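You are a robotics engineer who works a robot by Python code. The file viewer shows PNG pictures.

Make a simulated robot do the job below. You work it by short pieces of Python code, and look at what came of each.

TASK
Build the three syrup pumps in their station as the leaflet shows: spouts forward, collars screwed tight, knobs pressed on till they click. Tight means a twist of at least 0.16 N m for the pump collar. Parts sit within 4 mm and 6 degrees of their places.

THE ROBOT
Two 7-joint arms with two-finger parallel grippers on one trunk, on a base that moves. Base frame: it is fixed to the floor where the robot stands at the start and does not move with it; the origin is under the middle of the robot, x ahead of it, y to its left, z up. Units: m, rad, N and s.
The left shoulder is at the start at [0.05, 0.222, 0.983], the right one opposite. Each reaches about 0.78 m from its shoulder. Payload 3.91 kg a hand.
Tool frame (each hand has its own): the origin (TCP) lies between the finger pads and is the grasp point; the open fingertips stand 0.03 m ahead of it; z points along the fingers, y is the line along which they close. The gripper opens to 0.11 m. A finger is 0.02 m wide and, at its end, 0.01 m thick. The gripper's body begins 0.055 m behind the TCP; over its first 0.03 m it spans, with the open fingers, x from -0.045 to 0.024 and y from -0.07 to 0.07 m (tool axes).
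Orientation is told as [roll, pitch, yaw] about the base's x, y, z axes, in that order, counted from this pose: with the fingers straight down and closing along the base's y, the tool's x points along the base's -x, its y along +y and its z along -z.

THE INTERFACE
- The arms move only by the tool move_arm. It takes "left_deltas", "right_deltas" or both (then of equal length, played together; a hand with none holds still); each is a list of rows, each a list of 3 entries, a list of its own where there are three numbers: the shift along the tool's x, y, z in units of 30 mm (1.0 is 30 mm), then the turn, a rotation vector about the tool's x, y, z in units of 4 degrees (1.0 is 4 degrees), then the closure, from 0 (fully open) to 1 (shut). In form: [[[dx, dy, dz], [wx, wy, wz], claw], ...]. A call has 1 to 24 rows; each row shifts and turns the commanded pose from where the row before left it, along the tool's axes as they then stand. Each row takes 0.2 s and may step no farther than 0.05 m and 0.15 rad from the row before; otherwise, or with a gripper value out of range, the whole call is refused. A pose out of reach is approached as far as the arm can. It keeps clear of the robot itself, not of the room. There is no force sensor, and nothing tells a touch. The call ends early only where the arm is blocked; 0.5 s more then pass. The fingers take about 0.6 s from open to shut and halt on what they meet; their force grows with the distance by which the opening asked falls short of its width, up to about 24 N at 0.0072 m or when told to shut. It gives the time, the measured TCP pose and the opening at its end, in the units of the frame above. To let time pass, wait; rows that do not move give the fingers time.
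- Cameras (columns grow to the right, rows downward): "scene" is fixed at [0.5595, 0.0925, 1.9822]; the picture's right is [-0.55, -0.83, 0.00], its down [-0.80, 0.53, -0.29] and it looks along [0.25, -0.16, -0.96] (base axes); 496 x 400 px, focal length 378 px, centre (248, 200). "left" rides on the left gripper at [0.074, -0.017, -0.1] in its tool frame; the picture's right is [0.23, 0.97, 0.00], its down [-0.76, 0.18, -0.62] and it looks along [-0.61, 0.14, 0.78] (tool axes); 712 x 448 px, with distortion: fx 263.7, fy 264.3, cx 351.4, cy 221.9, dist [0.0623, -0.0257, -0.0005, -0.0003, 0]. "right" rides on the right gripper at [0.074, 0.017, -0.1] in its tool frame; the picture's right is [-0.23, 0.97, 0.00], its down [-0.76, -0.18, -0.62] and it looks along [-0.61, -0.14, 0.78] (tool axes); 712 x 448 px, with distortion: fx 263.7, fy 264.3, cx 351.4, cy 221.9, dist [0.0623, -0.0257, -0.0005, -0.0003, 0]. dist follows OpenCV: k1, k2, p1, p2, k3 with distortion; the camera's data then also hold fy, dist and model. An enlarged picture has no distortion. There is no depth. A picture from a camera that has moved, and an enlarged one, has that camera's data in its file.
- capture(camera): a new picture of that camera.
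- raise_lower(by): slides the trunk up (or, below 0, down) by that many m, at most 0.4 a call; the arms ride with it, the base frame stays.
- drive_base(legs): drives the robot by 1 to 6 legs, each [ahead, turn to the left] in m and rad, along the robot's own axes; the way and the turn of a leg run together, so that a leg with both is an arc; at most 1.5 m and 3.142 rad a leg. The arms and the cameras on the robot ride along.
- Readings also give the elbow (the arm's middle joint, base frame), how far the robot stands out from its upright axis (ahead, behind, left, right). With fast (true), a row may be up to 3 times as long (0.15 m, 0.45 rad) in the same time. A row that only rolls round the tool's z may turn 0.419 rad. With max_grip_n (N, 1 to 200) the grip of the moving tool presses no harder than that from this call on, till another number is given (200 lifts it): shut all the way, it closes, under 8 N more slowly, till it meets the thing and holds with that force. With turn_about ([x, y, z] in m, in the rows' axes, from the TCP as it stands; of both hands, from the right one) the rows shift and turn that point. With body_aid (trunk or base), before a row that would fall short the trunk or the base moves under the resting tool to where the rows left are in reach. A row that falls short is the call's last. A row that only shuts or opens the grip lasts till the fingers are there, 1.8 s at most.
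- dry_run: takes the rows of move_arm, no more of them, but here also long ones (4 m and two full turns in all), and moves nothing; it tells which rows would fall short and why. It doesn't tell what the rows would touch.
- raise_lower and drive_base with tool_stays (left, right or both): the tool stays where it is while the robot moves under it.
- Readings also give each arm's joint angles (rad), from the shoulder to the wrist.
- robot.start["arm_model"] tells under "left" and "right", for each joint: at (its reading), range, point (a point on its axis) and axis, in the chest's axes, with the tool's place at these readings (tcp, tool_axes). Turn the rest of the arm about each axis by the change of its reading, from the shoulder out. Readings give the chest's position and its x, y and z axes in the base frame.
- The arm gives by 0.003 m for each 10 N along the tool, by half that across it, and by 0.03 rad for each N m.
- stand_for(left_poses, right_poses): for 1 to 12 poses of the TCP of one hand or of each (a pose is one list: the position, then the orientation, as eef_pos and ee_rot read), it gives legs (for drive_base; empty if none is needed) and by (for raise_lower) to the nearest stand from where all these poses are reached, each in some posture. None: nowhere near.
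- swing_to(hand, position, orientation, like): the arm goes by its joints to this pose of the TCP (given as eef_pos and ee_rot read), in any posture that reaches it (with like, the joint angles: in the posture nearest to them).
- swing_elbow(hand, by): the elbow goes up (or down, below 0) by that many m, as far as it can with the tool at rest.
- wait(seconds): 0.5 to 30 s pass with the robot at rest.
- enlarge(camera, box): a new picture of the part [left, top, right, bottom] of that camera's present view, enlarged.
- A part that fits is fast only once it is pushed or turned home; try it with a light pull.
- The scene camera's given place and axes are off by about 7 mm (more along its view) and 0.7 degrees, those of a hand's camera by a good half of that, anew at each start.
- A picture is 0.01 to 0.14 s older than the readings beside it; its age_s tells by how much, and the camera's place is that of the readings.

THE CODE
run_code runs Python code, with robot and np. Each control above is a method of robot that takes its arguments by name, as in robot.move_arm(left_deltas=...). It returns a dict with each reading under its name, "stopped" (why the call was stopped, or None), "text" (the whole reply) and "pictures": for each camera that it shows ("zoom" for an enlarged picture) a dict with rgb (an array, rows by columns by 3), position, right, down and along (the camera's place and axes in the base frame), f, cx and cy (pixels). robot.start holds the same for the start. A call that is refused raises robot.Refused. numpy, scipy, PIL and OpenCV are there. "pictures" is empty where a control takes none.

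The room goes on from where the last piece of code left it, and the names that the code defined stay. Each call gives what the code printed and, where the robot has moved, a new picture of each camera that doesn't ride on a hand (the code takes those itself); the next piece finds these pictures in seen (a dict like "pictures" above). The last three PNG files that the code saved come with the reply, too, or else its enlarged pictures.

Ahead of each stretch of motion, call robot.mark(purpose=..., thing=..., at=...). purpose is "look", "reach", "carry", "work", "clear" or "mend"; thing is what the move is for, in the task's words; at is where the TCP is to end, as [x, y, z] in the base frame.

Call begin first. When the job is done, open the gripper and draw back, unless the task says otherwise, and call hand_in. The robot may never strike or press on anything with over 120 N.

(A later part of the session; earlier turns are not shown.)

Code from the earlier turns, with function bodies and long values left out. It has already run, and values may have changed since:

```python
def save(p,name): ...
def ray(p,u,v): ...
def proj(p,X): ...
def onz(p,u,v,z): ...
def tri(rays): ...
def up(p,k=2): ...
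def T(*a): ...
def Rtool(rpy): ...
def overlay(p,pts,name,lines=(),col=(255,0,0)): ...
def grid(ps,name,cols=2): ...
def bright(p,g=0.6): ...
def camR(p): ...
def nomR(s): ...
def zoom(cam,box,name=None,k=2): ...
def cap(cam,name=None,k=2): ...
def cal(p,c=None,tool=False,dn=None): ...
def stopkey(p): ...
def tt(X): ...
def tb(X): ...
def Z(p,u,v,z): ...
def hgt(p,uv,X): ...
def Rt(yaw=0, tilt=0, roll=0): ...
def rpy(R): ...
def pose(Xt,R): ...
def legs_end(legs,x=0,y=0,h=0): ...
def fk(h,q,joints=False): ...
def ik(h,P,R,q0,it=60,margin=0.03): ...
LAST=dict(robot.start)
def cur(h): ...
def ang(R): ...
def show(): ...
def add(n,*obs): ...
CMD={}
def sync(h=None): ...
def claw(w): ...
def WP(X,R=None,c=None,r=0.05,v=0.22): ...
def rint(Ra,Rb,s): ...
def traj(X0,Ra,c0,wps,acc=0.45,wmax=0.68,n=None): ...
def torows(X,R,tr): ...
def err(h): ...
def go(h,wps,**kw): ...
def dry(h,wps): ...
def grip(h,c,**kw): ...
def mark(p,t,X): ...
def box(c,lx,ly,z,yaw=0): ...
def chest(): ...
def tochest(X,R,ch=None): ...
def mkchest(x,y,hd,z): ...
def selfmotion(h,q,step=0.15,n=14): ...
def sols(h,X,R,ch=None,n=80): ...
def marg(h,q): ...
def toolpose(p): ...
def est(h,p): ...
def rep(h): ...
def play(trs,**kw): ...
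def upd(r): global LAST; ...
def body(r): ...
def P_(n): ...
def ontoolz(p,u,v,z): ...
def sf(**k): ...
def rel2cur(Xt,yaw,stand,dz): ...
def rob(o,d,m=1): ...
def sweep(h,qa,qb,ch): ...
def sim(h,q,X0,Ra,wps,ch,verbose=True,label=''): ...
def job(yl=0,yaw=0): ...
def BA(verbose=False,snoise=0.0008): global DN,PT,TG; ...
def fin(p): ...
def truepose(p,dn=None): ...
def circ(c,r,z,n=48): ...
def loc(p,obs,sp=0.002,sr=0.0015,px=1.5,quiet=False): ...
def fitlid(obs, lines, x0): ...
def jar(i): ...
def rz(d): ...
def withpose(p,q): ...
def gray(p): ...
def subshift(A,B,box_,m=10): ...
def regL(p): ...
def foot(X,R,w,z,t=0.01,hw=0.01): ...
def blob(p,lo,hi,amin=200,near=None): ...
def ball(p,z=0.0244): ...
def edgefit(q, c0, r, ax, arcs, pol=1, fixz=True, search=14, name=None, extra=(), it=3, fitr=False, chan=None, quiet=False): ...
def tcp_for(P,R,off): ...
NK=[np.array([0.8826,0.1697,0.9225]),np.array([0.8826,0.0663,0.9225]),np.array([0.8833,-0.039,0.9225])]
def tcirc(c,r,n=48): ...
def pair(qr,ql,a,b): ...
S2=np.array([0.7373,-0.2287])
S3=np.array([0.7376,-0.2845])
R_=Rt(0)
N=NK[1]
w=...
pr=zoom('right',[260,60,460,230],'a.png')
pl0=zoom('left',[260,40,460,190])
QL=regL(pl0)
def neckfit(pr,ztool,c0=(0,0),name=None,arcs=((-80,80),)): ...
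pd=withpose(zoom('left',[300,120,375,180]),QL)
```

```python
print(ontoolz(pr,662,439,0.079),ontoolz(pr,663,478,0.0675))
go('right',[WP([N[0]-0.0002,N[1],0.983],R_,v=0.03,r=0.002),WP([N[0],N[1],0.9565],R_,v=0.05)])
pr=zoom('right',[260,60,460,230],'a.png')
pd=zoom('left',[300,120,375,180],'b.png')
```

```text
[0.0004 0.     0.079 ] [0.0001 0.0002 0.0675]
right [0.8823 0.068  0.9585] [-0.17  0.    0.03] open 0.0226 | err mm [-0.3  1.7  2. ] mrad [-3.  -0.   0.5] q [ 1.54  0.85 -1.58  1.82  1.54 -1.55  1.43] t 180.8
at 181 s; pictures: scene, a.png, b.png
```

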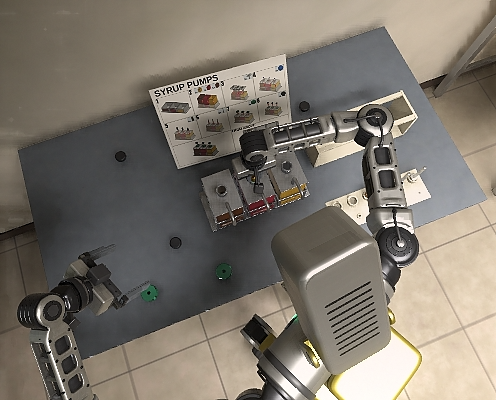

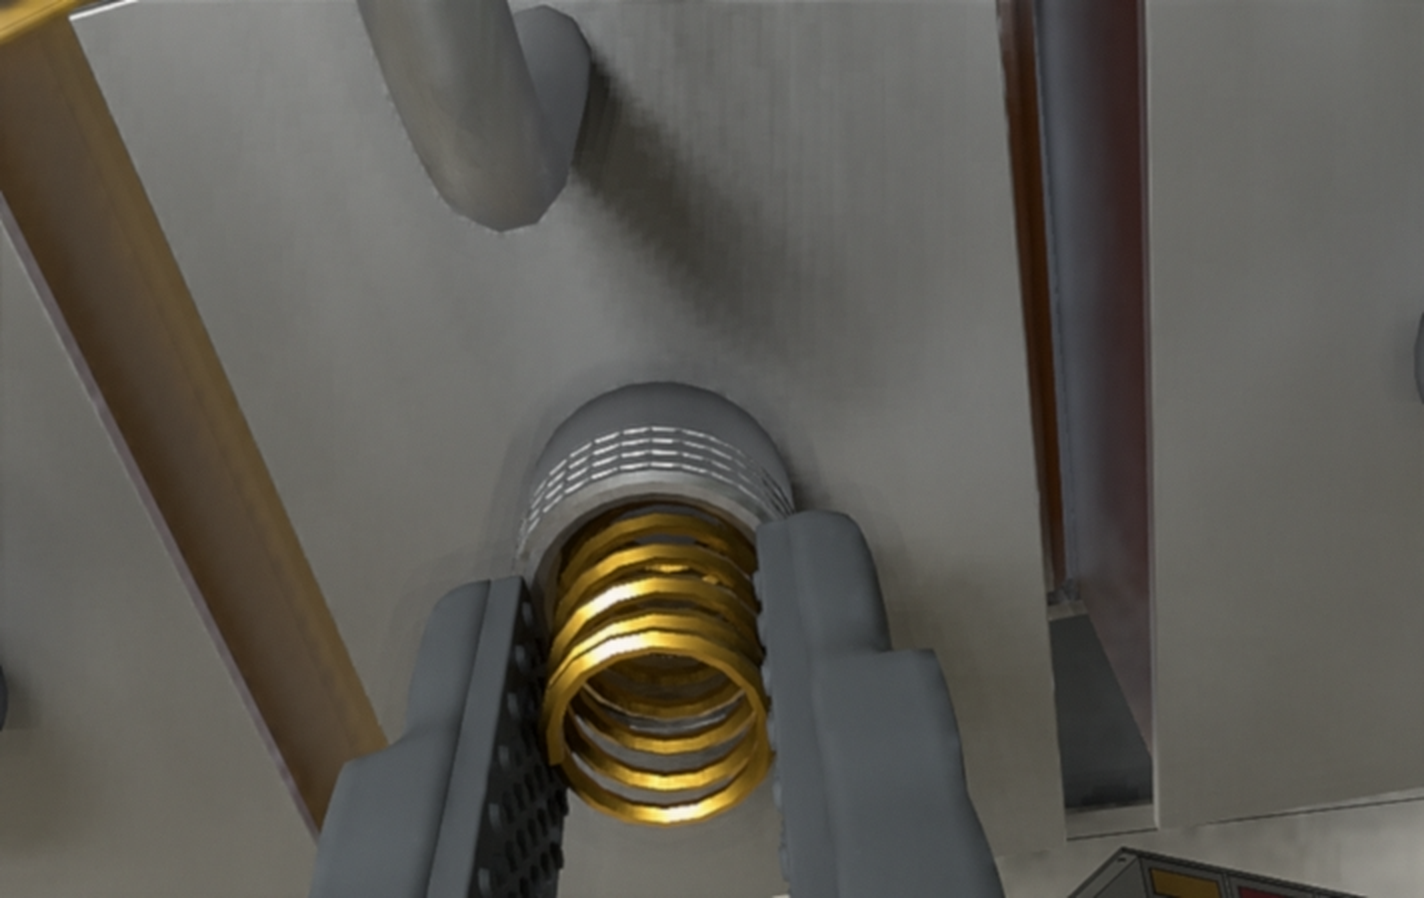

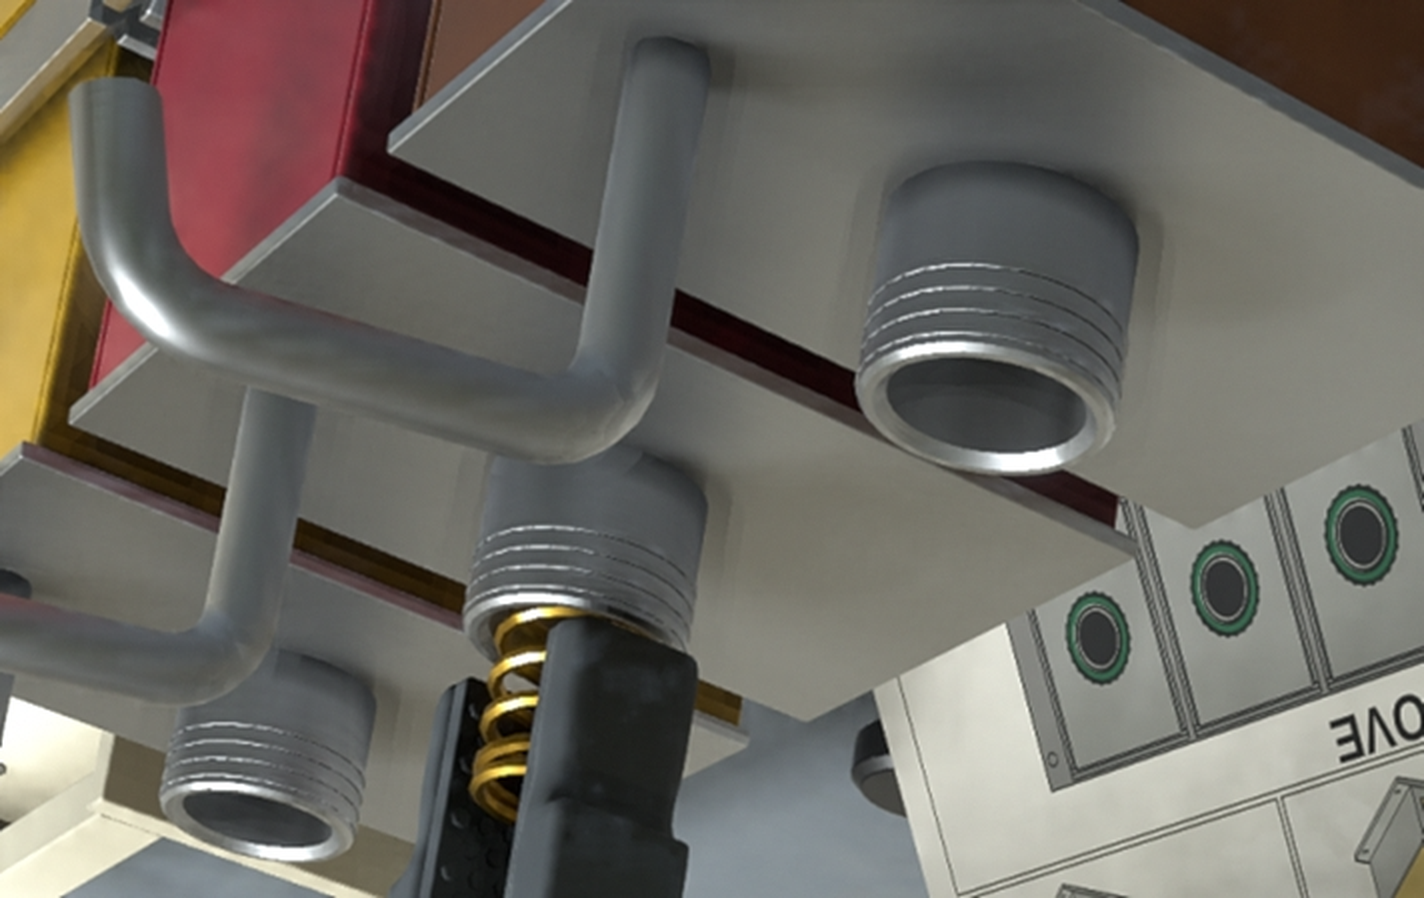

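```python
mark('clear','spring 2',[N[0],N[1],0.9565])
grip('right',claw(0.034))
pr=zoom('right',[260,60,460,230],'a.png')
w=[WP([N[0],N[1]-0.002,1.0],R_,r=0.02),WP([0.885,-0.06,1.005],R_,r=0.06),WP([0.81,-0.22,0.96],R_,r=0.06),WP([S3[0],S3[1],0.895],R_,r=0.02),WP([S3[0],S3[1],0.86],R_,v=0.1)]
q=sim('right',LAST['right_joint angles'],*CMD['right'],w,None)
dry('right',w)
```

```text
right [0.8822 0.0679 0.9586] [-0.17  0.    0.03] open 0.0338 | err mm [-0.4  1.6  2.1] mrad [-3.  -0.   0.5] q [ 1.54  0.85 -1.58  1.82  1.54 -1.55  1.43] t 181.4
 [0.883 0.064 1.   ] [ 1.61  0.86 -1.54  1.83  1.61 -1.62  1.43] ok margin 0.38 j6 dq 0.04
 [ 0.885 -0.06   1.005] [ 1.63  1.26 -1.53  2.    1.63 -1.65  1.2 ] ok margin 0.36 j6 dq 0.13
 [ 0.81 -0.22  0.96] [ 1.55  1.91 -1.61  2.25  1.54 -1.52  0.8 ] ok margin 0.26 j4 dq 0.14
 [ 0.738 -0.284  0.895] [ 1.45  2.24 -1.85  2.33  1.37 -1.25  0.57] ok margin 0.19 j4 dq 0.11
 [ 0.738 -0.284  0.86 ] [ 1.45  2.19 -1.98  2.28  1.28 -1.14  0.6 ] ok margin 0.20 j4 dq 0.06
14 rows: every row is in reach
at 181 s; pictures: scene, a.png
```

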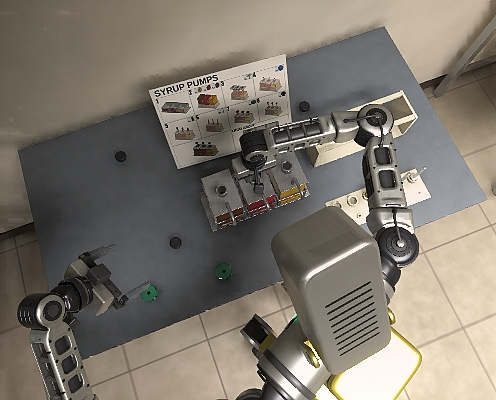

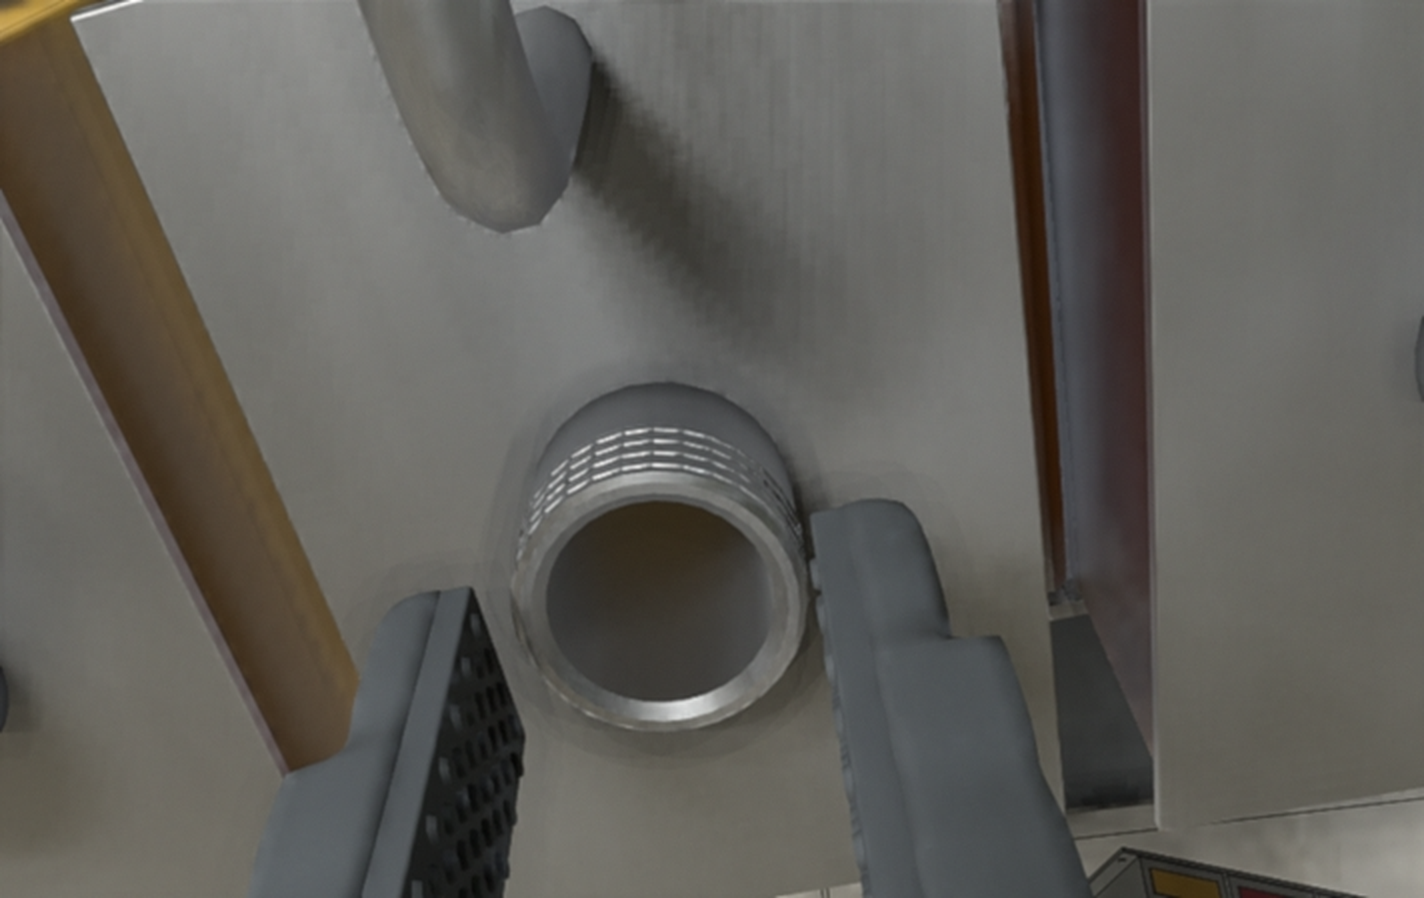

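```python
mark('reach','spring 3',[S3[0],S3[1],0.834])
go('right',w)
pr=zoom('right',[260,60,460,230],'a.png')
q=cal(pr)
PI=[np.array(a) for a in [(0.7378,-0.3407),(0.7376,-0.3966),(0.7377,-0.4525)]]
overlay(q,[tb([S3[0],S3[1],0.822])],'a.png',[circ(S3,0.0115,0.822),circ(PI[0],0.0045,0.868)])
pc=cap('right','b.png')
```

```text
right [ 0.74   -0.2827  0.8606] [-0.17  0.    0.03] open 0.0338 | err mm [2.4 1.8 0.6] mrad [-3.  -0.   0.5] q [ 1.49  2.2  -1.97  2.29  1.28 -1.19  0.6 ] t 184.7
at 185 s; pictures: scene, a.png, b.png
```

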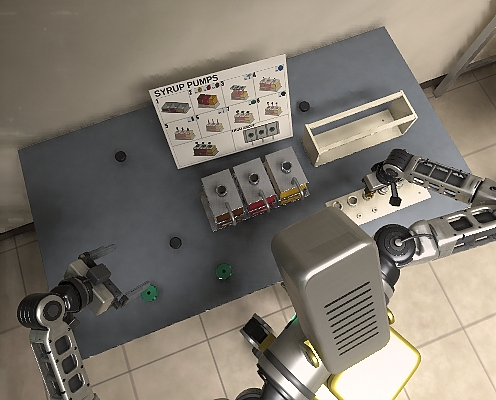

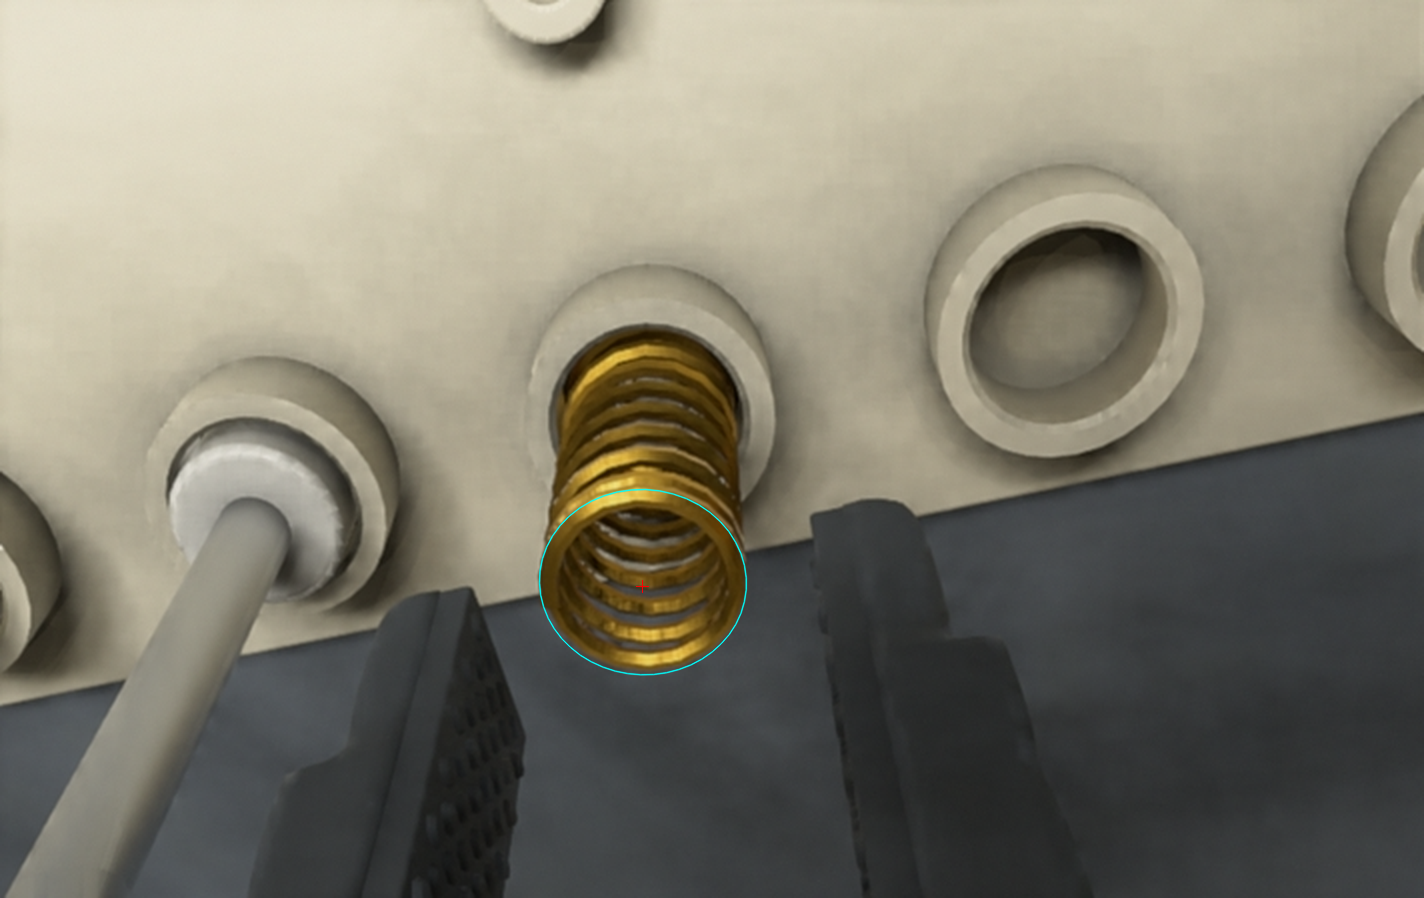

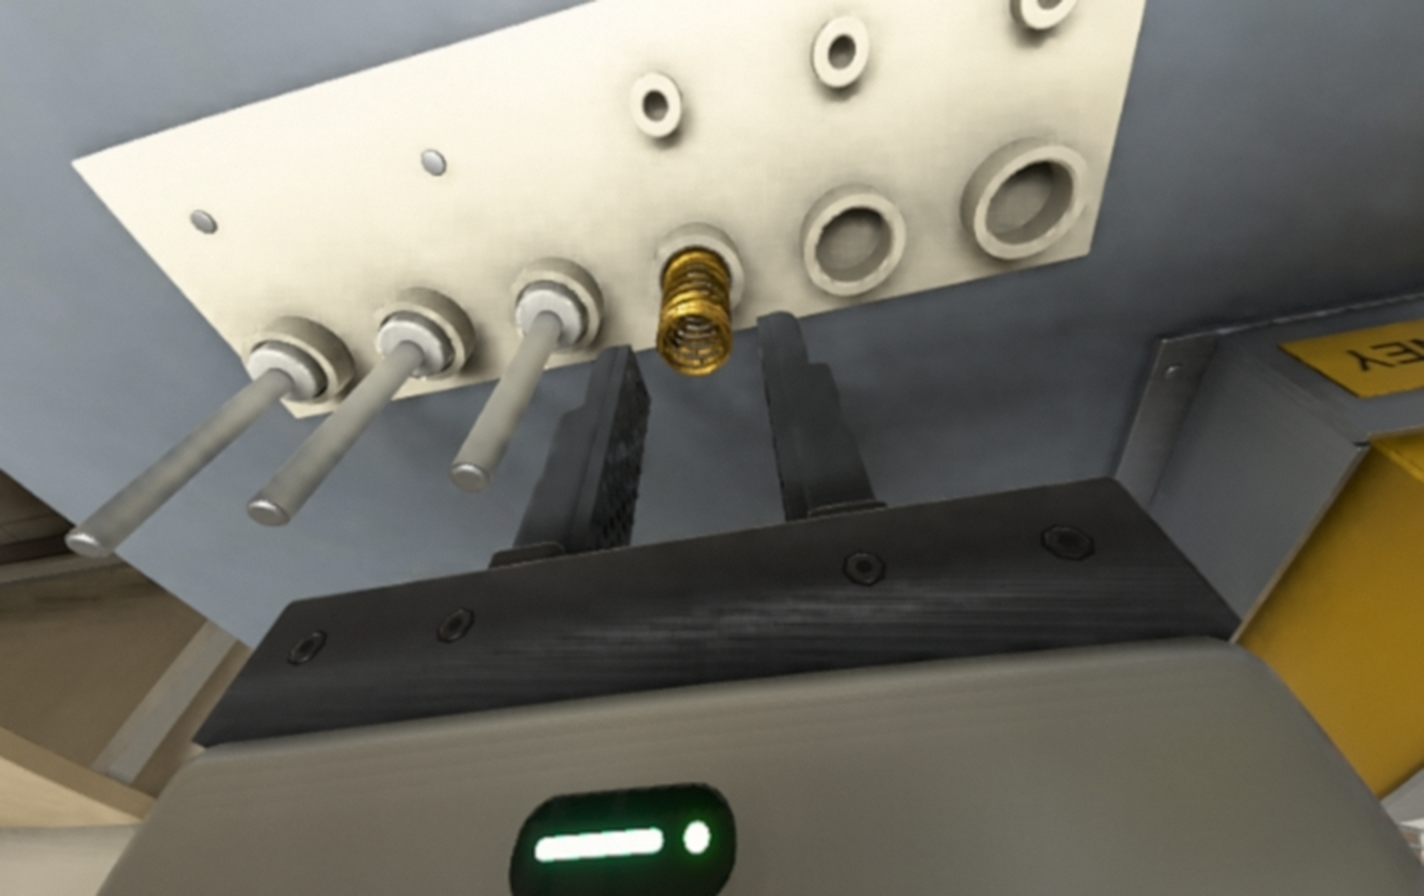

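```python
o=ontoolz(pr,642,580,0.0386); print(o)
go('right',[WP([S3[0]-0.0005,S3[1]-0.0008,0.834],R_,v=0.08)])
grip('right',1.0,max_grip_n=14)
pr=zoom('right',[260,60,460,230],'a.png')
```

```text
[ 0.0017 -0.0016  0.0386]
right [ 0.7383 -0.2863  0.8365] [-0.17  0.11  0.03] open 0.0338 | err mm [ 1.2 -1.   2.5] mrad [-3.   2.   0.5] q [ 1.48  2.16 -2.07  2.25  1.22 -1.1   0.62] t 185.7
right [ 0.7382 -0.2863  0.8366] [-0.17  0.11  0.03] open 0.0225 | err mm [ 1.1 -1.   2.6] mrad [-3.   2.   0.5] q [ 1.48  2.16 -2.07  2.25  1.22 -1.1   0.62] t 186.7
at 187 s; pictures: scene, a.png
```

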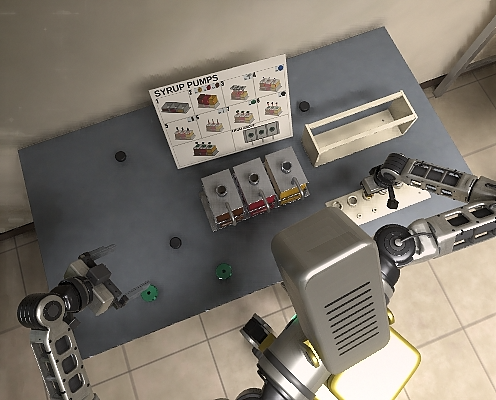

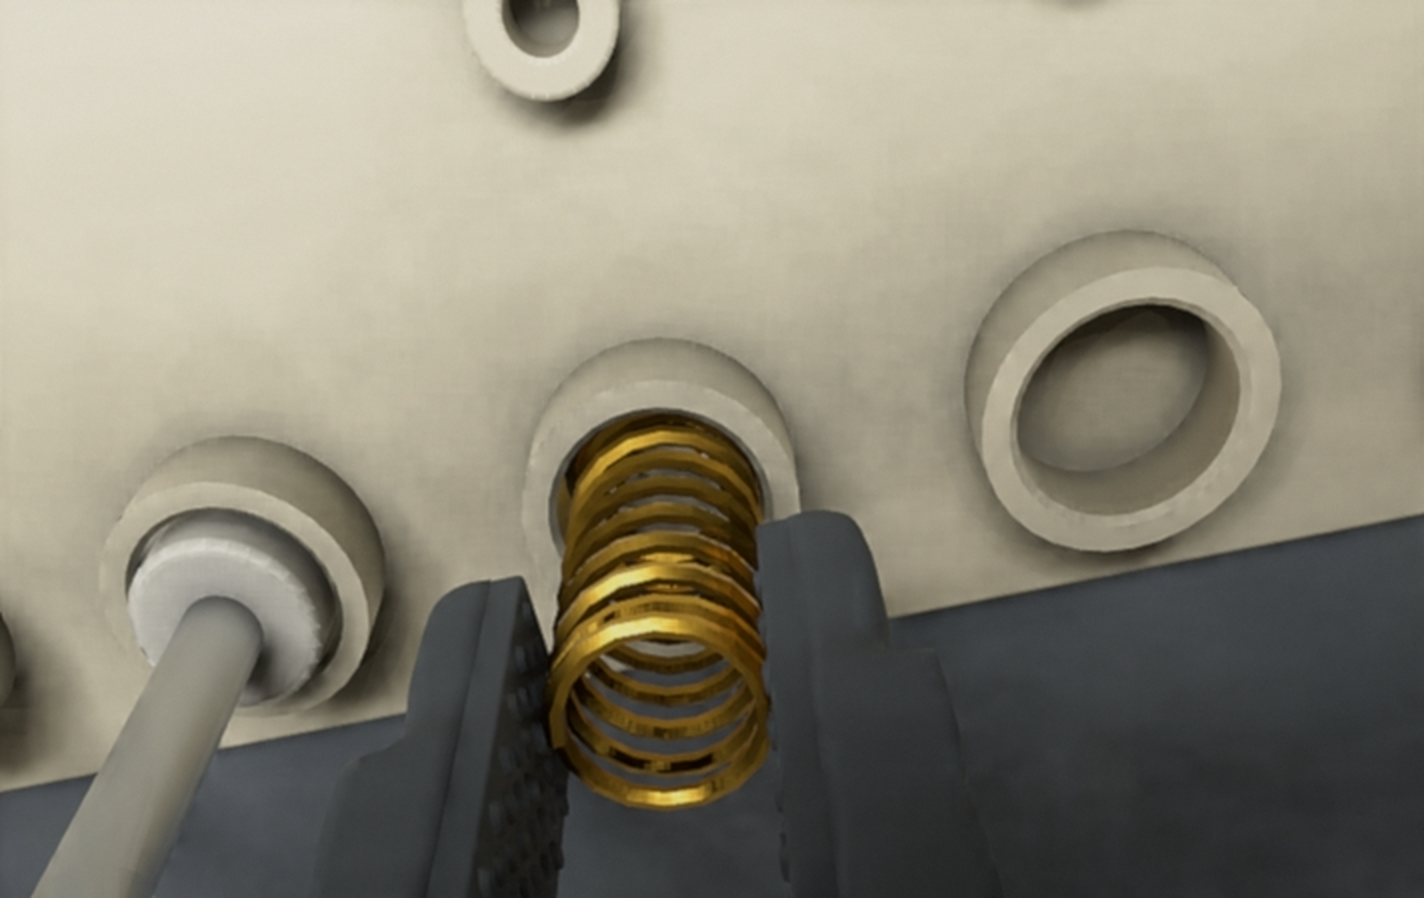

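```python
N=NK[2]
mark('carry','spring 3',[N[0],N[1],0.9585])
X0=CMD['right'][0]
w=[WP([X0[0],X0[1],0.86],R_,r=0.008,v=0.08),WP([0.835,-0.19,1.0],R_,r=0.06),WP([N[0]+0.002,N[1]-0.01,1.025],R_,r=0.025),WP([N[0],N[1],1.0015],R_,v=0.08)]
go('right',w)
pr=zoom('right',[260,60,460,230],'a.png')
pl0=zoom('left',[260,40,460,190]); QL=regL(pl0)
pd=withpose(zoom('left',[290,140,350,185]),QL)
overlay(pd,[],'b.png',[circ(N,0.016,0.9225),circ(N,0.0125,0.9225),circ(N,0.0115,0.932)])
```

```text
right [ 0.8826 -0.0388  1.0026] [0.   0.   0.03] open 0.0225 | err mm [-0.7  0.2  1.1] mrad [0.  0.  0.5] q [ 1.66  1.2  -1.57  1.99  1.64 -1.64  1.25] t 189.6
left shift px [-0.06 -0.26  0.98]
at 190 s; pictures: scene, a.png, b.png
```

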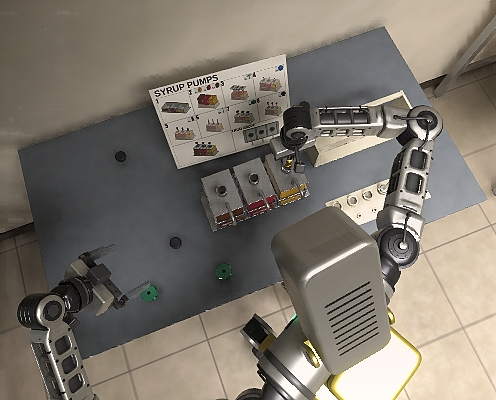

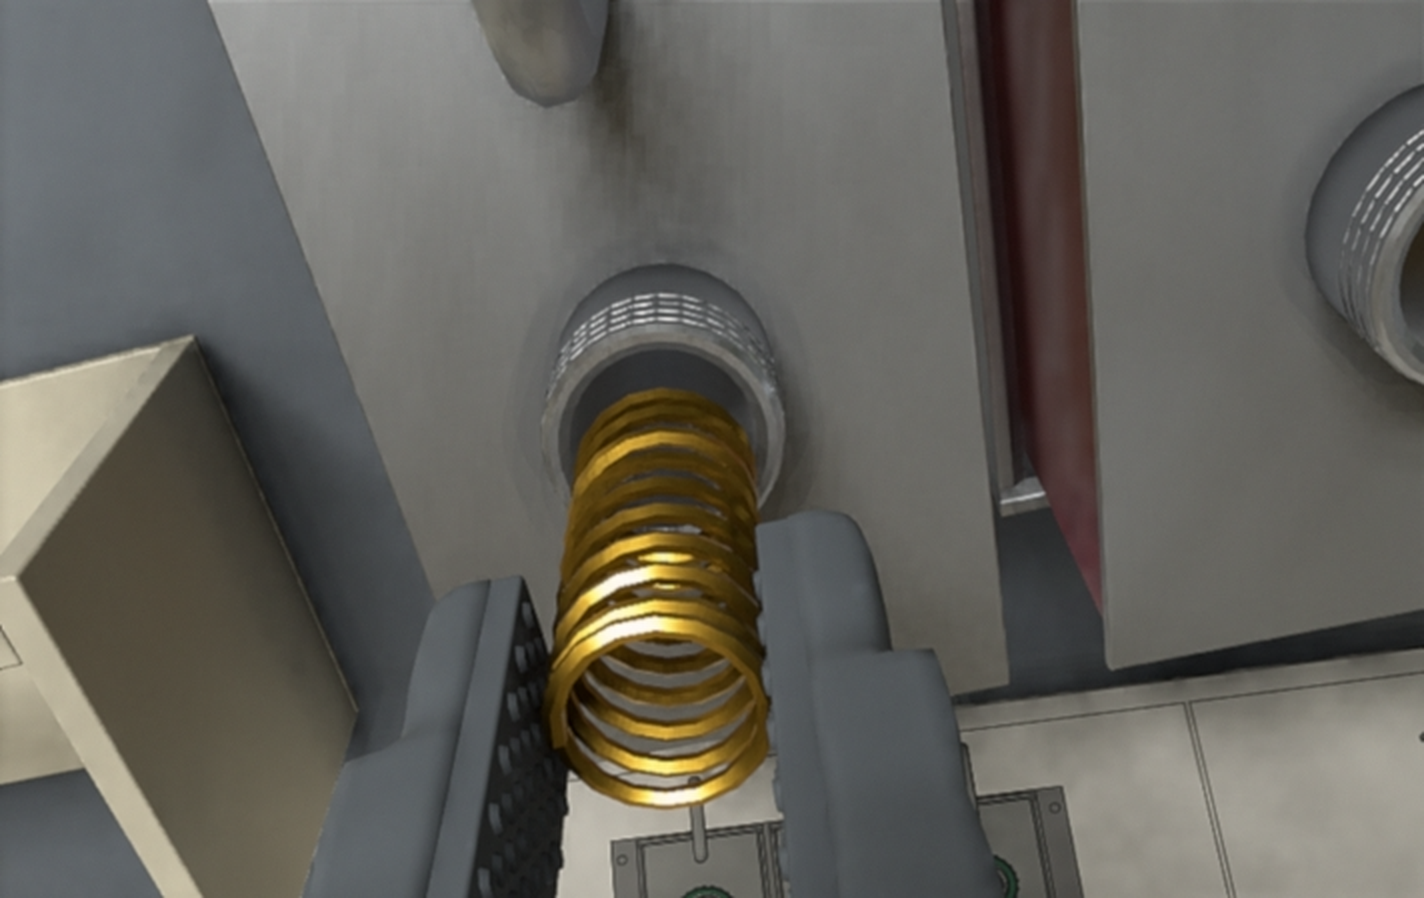

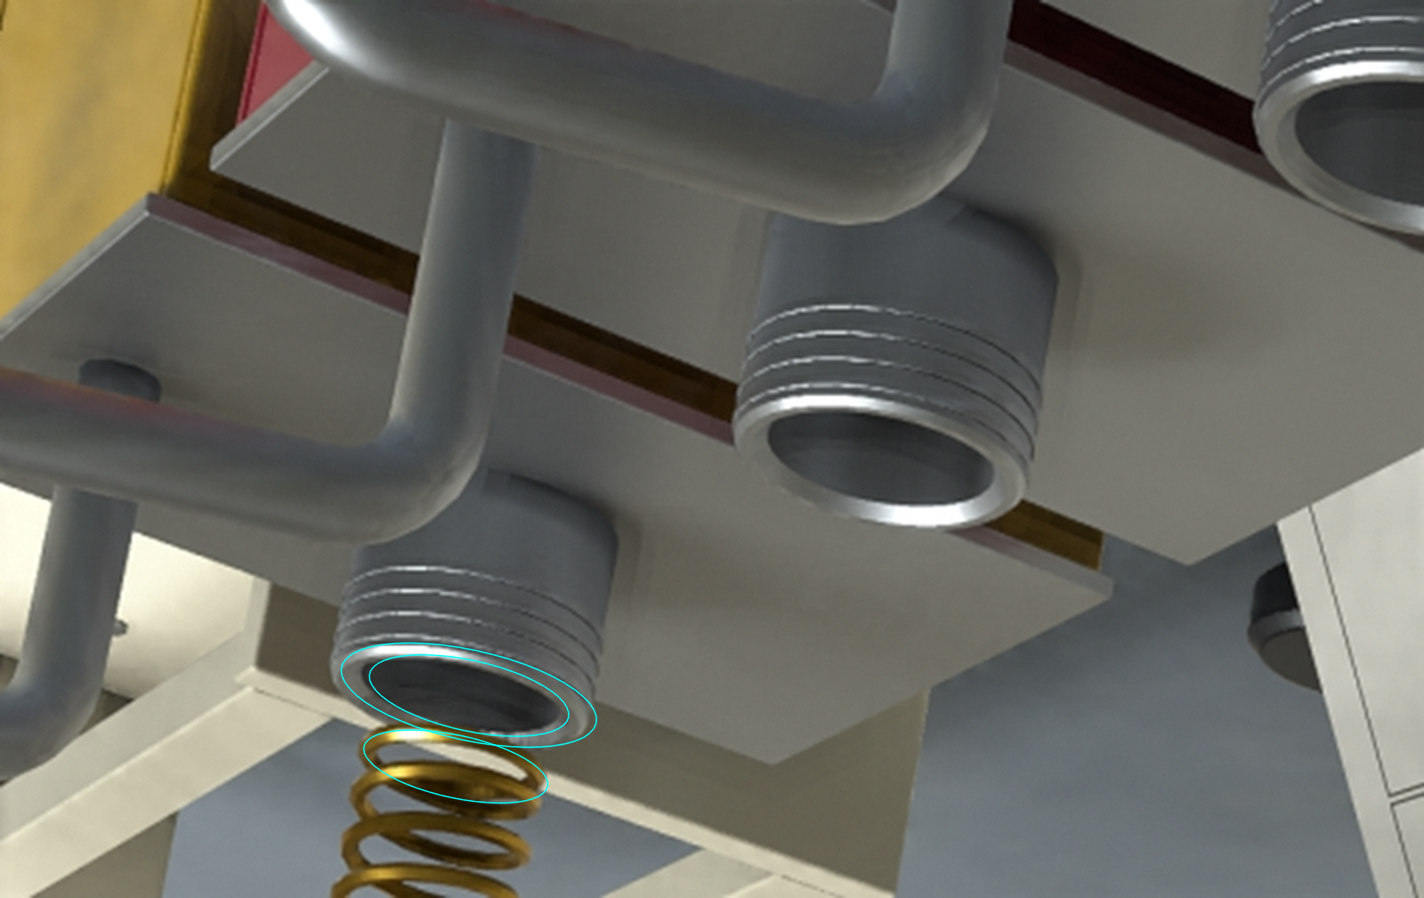

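```python
print(ontoolz(pr,663,441,0.079),ontoolz(pr,664,472,0.0705))
go('right',[WP([N[0],N[1],0.984],R_,v=0.03,r=0.002),WP([N[0],N[1],0.9575],R_,v=0.05)])
pr=zoom('right',[260,60,460,230],'a.png')
pd=zoom('left',[290,140,350,185],'b.png')
```

```text
[0.0001 0.0001 0.079 ] [-0.0005  0.0002  0.0705]
right [ 0.8834 -0.04    0.9573] [0.   0.17 0.03] open 0.0225 | err mm [ 0.1 -1.  -0.2] mrad [-0.   3.   0.5] q [ 1.56  1.2  -1.61  1.99  1.55 -1.53  1.24] t 191.2
at 191 s; pictures: scene, a.png, b.png
```

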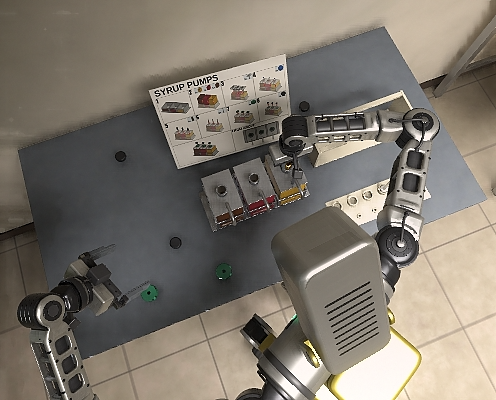

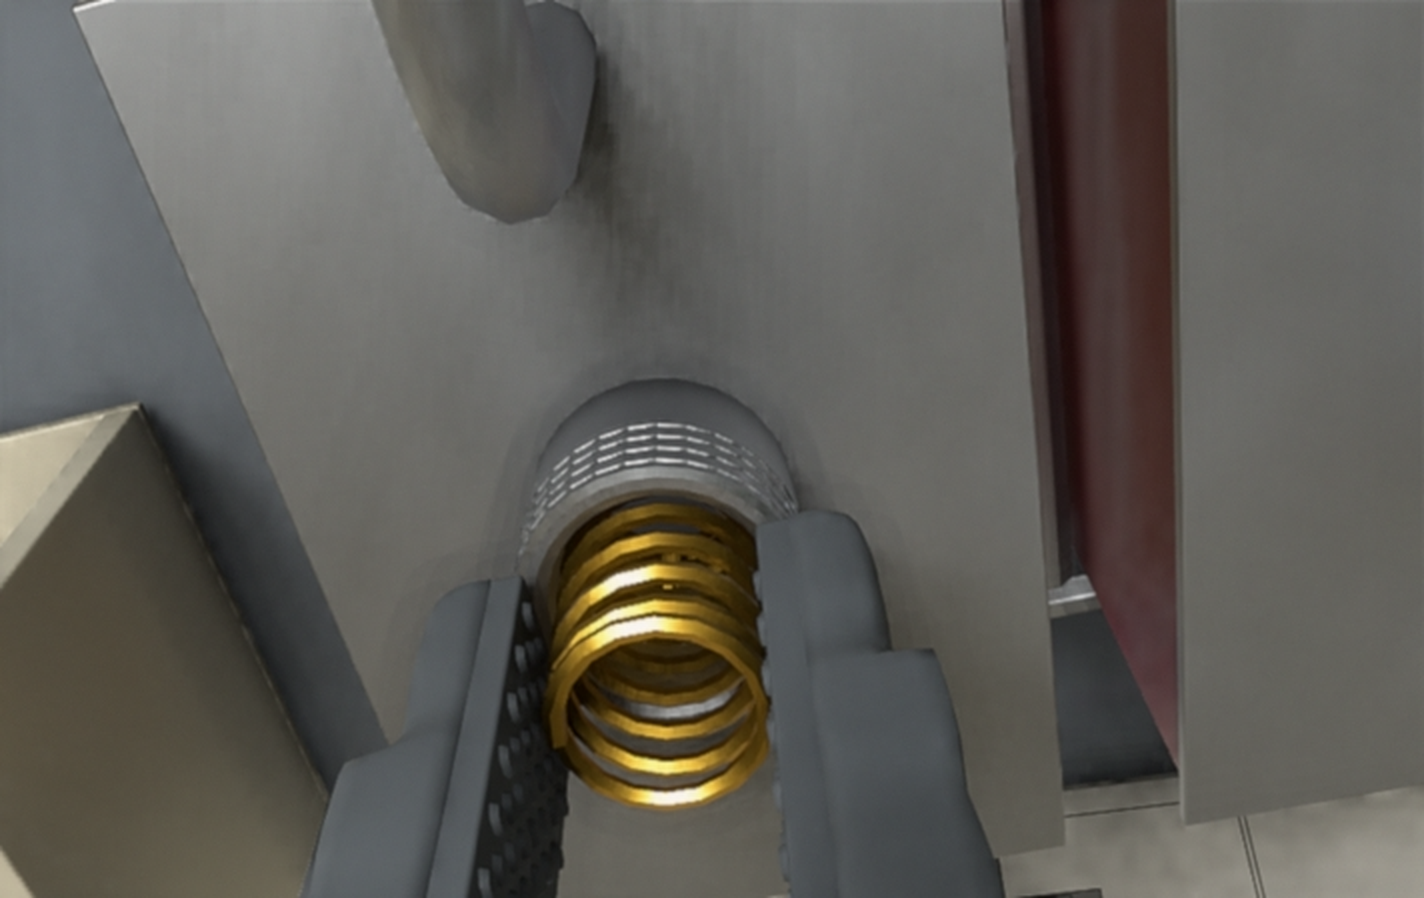

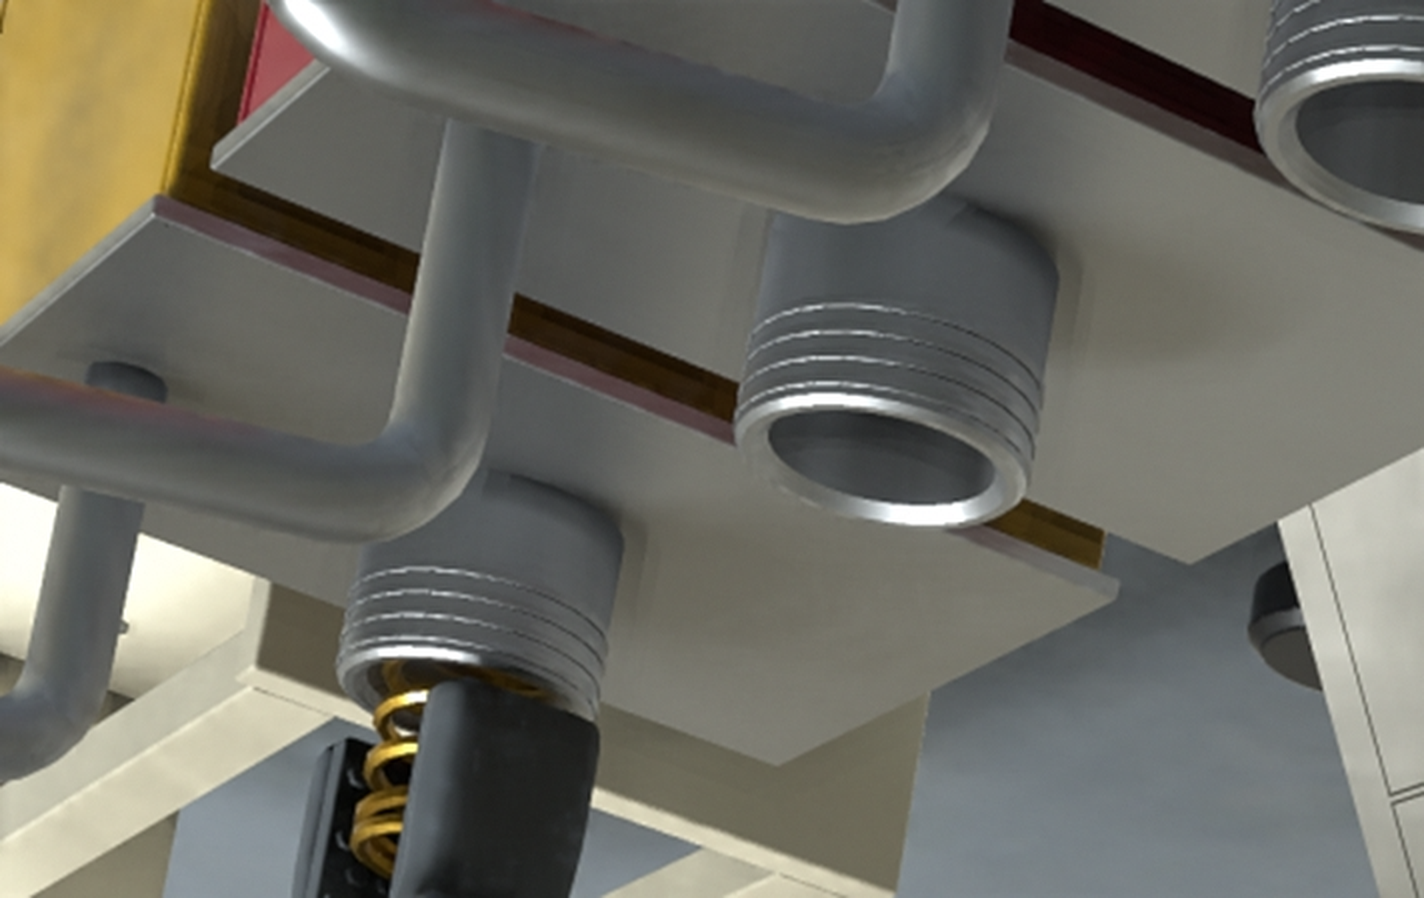

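```python
mark('clear','spring 3',[N[0],N[1],0.9575])
grip('right',claw(0.034))
pr=zoom('right',[260,60,460,230],'a.png')
P=PI[0]
w=[WP([N[0],N[1]-0.002,0.995],R_,r=0.025),WP([0.86,-0.15,0.99],R_,r=0.06),WP([P[0]+0.004,P[1]+0.006,0.94],R_,r=0.03),WP([P[0],P[1],0.905],R_,v=0.1)]
q=sim('right',LAST['right_joint angles'],*CMD['right'],w,None)
dry('right',w)
```

```text
right [ 0.8835 -0.04    0.9573] [0.   0.06 0.03] open 0.0337 | err mm [ 0.2 -1.  -0.2] mrad [-0.   1.   0.5] q [ 1.56  1.2  -1.61  1.99  1.55 -1.53  1.24] t 191.8
 [ 0.883 -0.041  0.995] [ 1.63  1.21 -1.56  1.99  1.62 -1.62  1.25] ok margin 0.39 j6 dq 0.04
 [ 0.86 -0.15  0.99] [ 1.63  1.59 -1.56  2.12  1.6  -1.63  1.  ] ok margin 0.38 j6 dq 0.13
 [ 0.742 -0.335  0.94 ] [ 1.57  2.36 -1.69  2.22  1.5  -1.47  0.33] ok margin 0.21 j2 dq 0.14
 [ 0.738 -0.341  0.905] [ 1.57  2.36 -1.83  2.19  1.42 -1.37  0.31] ok margin 0.21 j2 dq 0.06
11 rows: every row is in reach
at 192 s; pictures: scene, a.png
```

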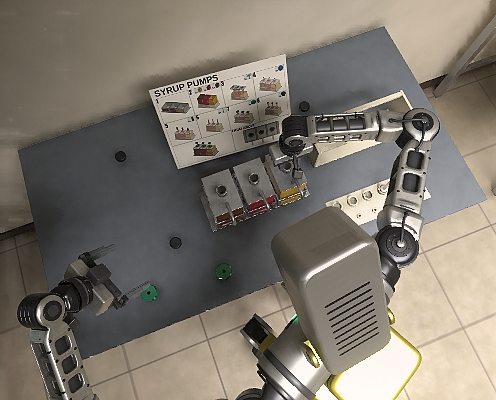

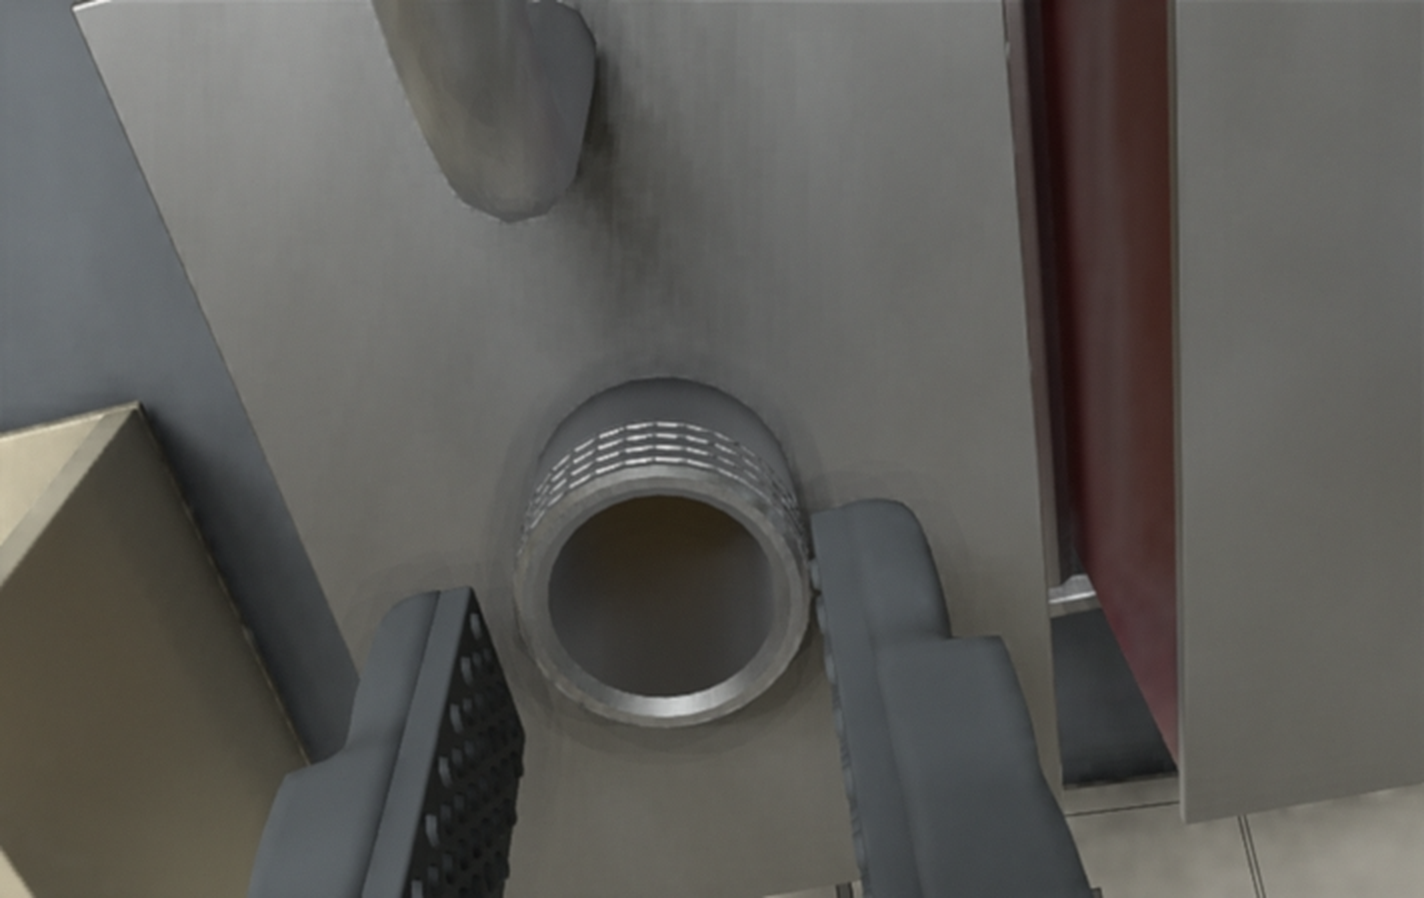

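```python
mark('reach','piston 1',[P[0],P[1],0.876])
w[1]['c']=claw(0.026)
go('right',w)
pr=zoom('right',[260,60,460,230],'a.png')
overlay(cal(pr),[],'a.png',[circ(P,0.0045,0.868),circ(P,0.012,0.783)])
for PP in PI[1:]:
    sim('right',LAST['right_joint angles'],*CMD['right'],[WP([PP[0],PP[1],0.905],R_),WP([PP[0],PP[1],0.876],R_)],None)
ps=zoom('scene',[150,55,295,172],'b.png',k=3)
```

```text
right [ 0.7386 -0.3388  0.9058] [0.11 0.   0.03] open 0.0269 | err mm [0.8 1.9 0.8] mrad [2.  0.  0.5] q [ 1.59  2.36 -1.82  2.2   1.42 -1.39  0.31] t 194.5
 [ 0.738 -0.397  0.905] [ 1.59  2.39 -1.81  2.02  1.46 -1.38  0.1 ] ok margin 0.17 j2 dq 0.08
 [ 0.738 -0.397  0.876] [ 1.61  2.37 -1.91  1.99  1.41 -1.3   0.11] ok margin 0.18 j2 dq 0.05
 [ 0.738 -0.452  0.905] [ 1.6   2.38 -1.79  1.82  1.5  -1.38 -0.09] ok margin 0.18 j2 dq 0.13
 [ 0.738 -0.452  0.876] [ 1.63  2.36 -1.9   1.79  1.47 -1.3  -0.09] ok margin 0.19 j2 dq 0.05
at 194 s; pictures: scene, a.png, b.png
```

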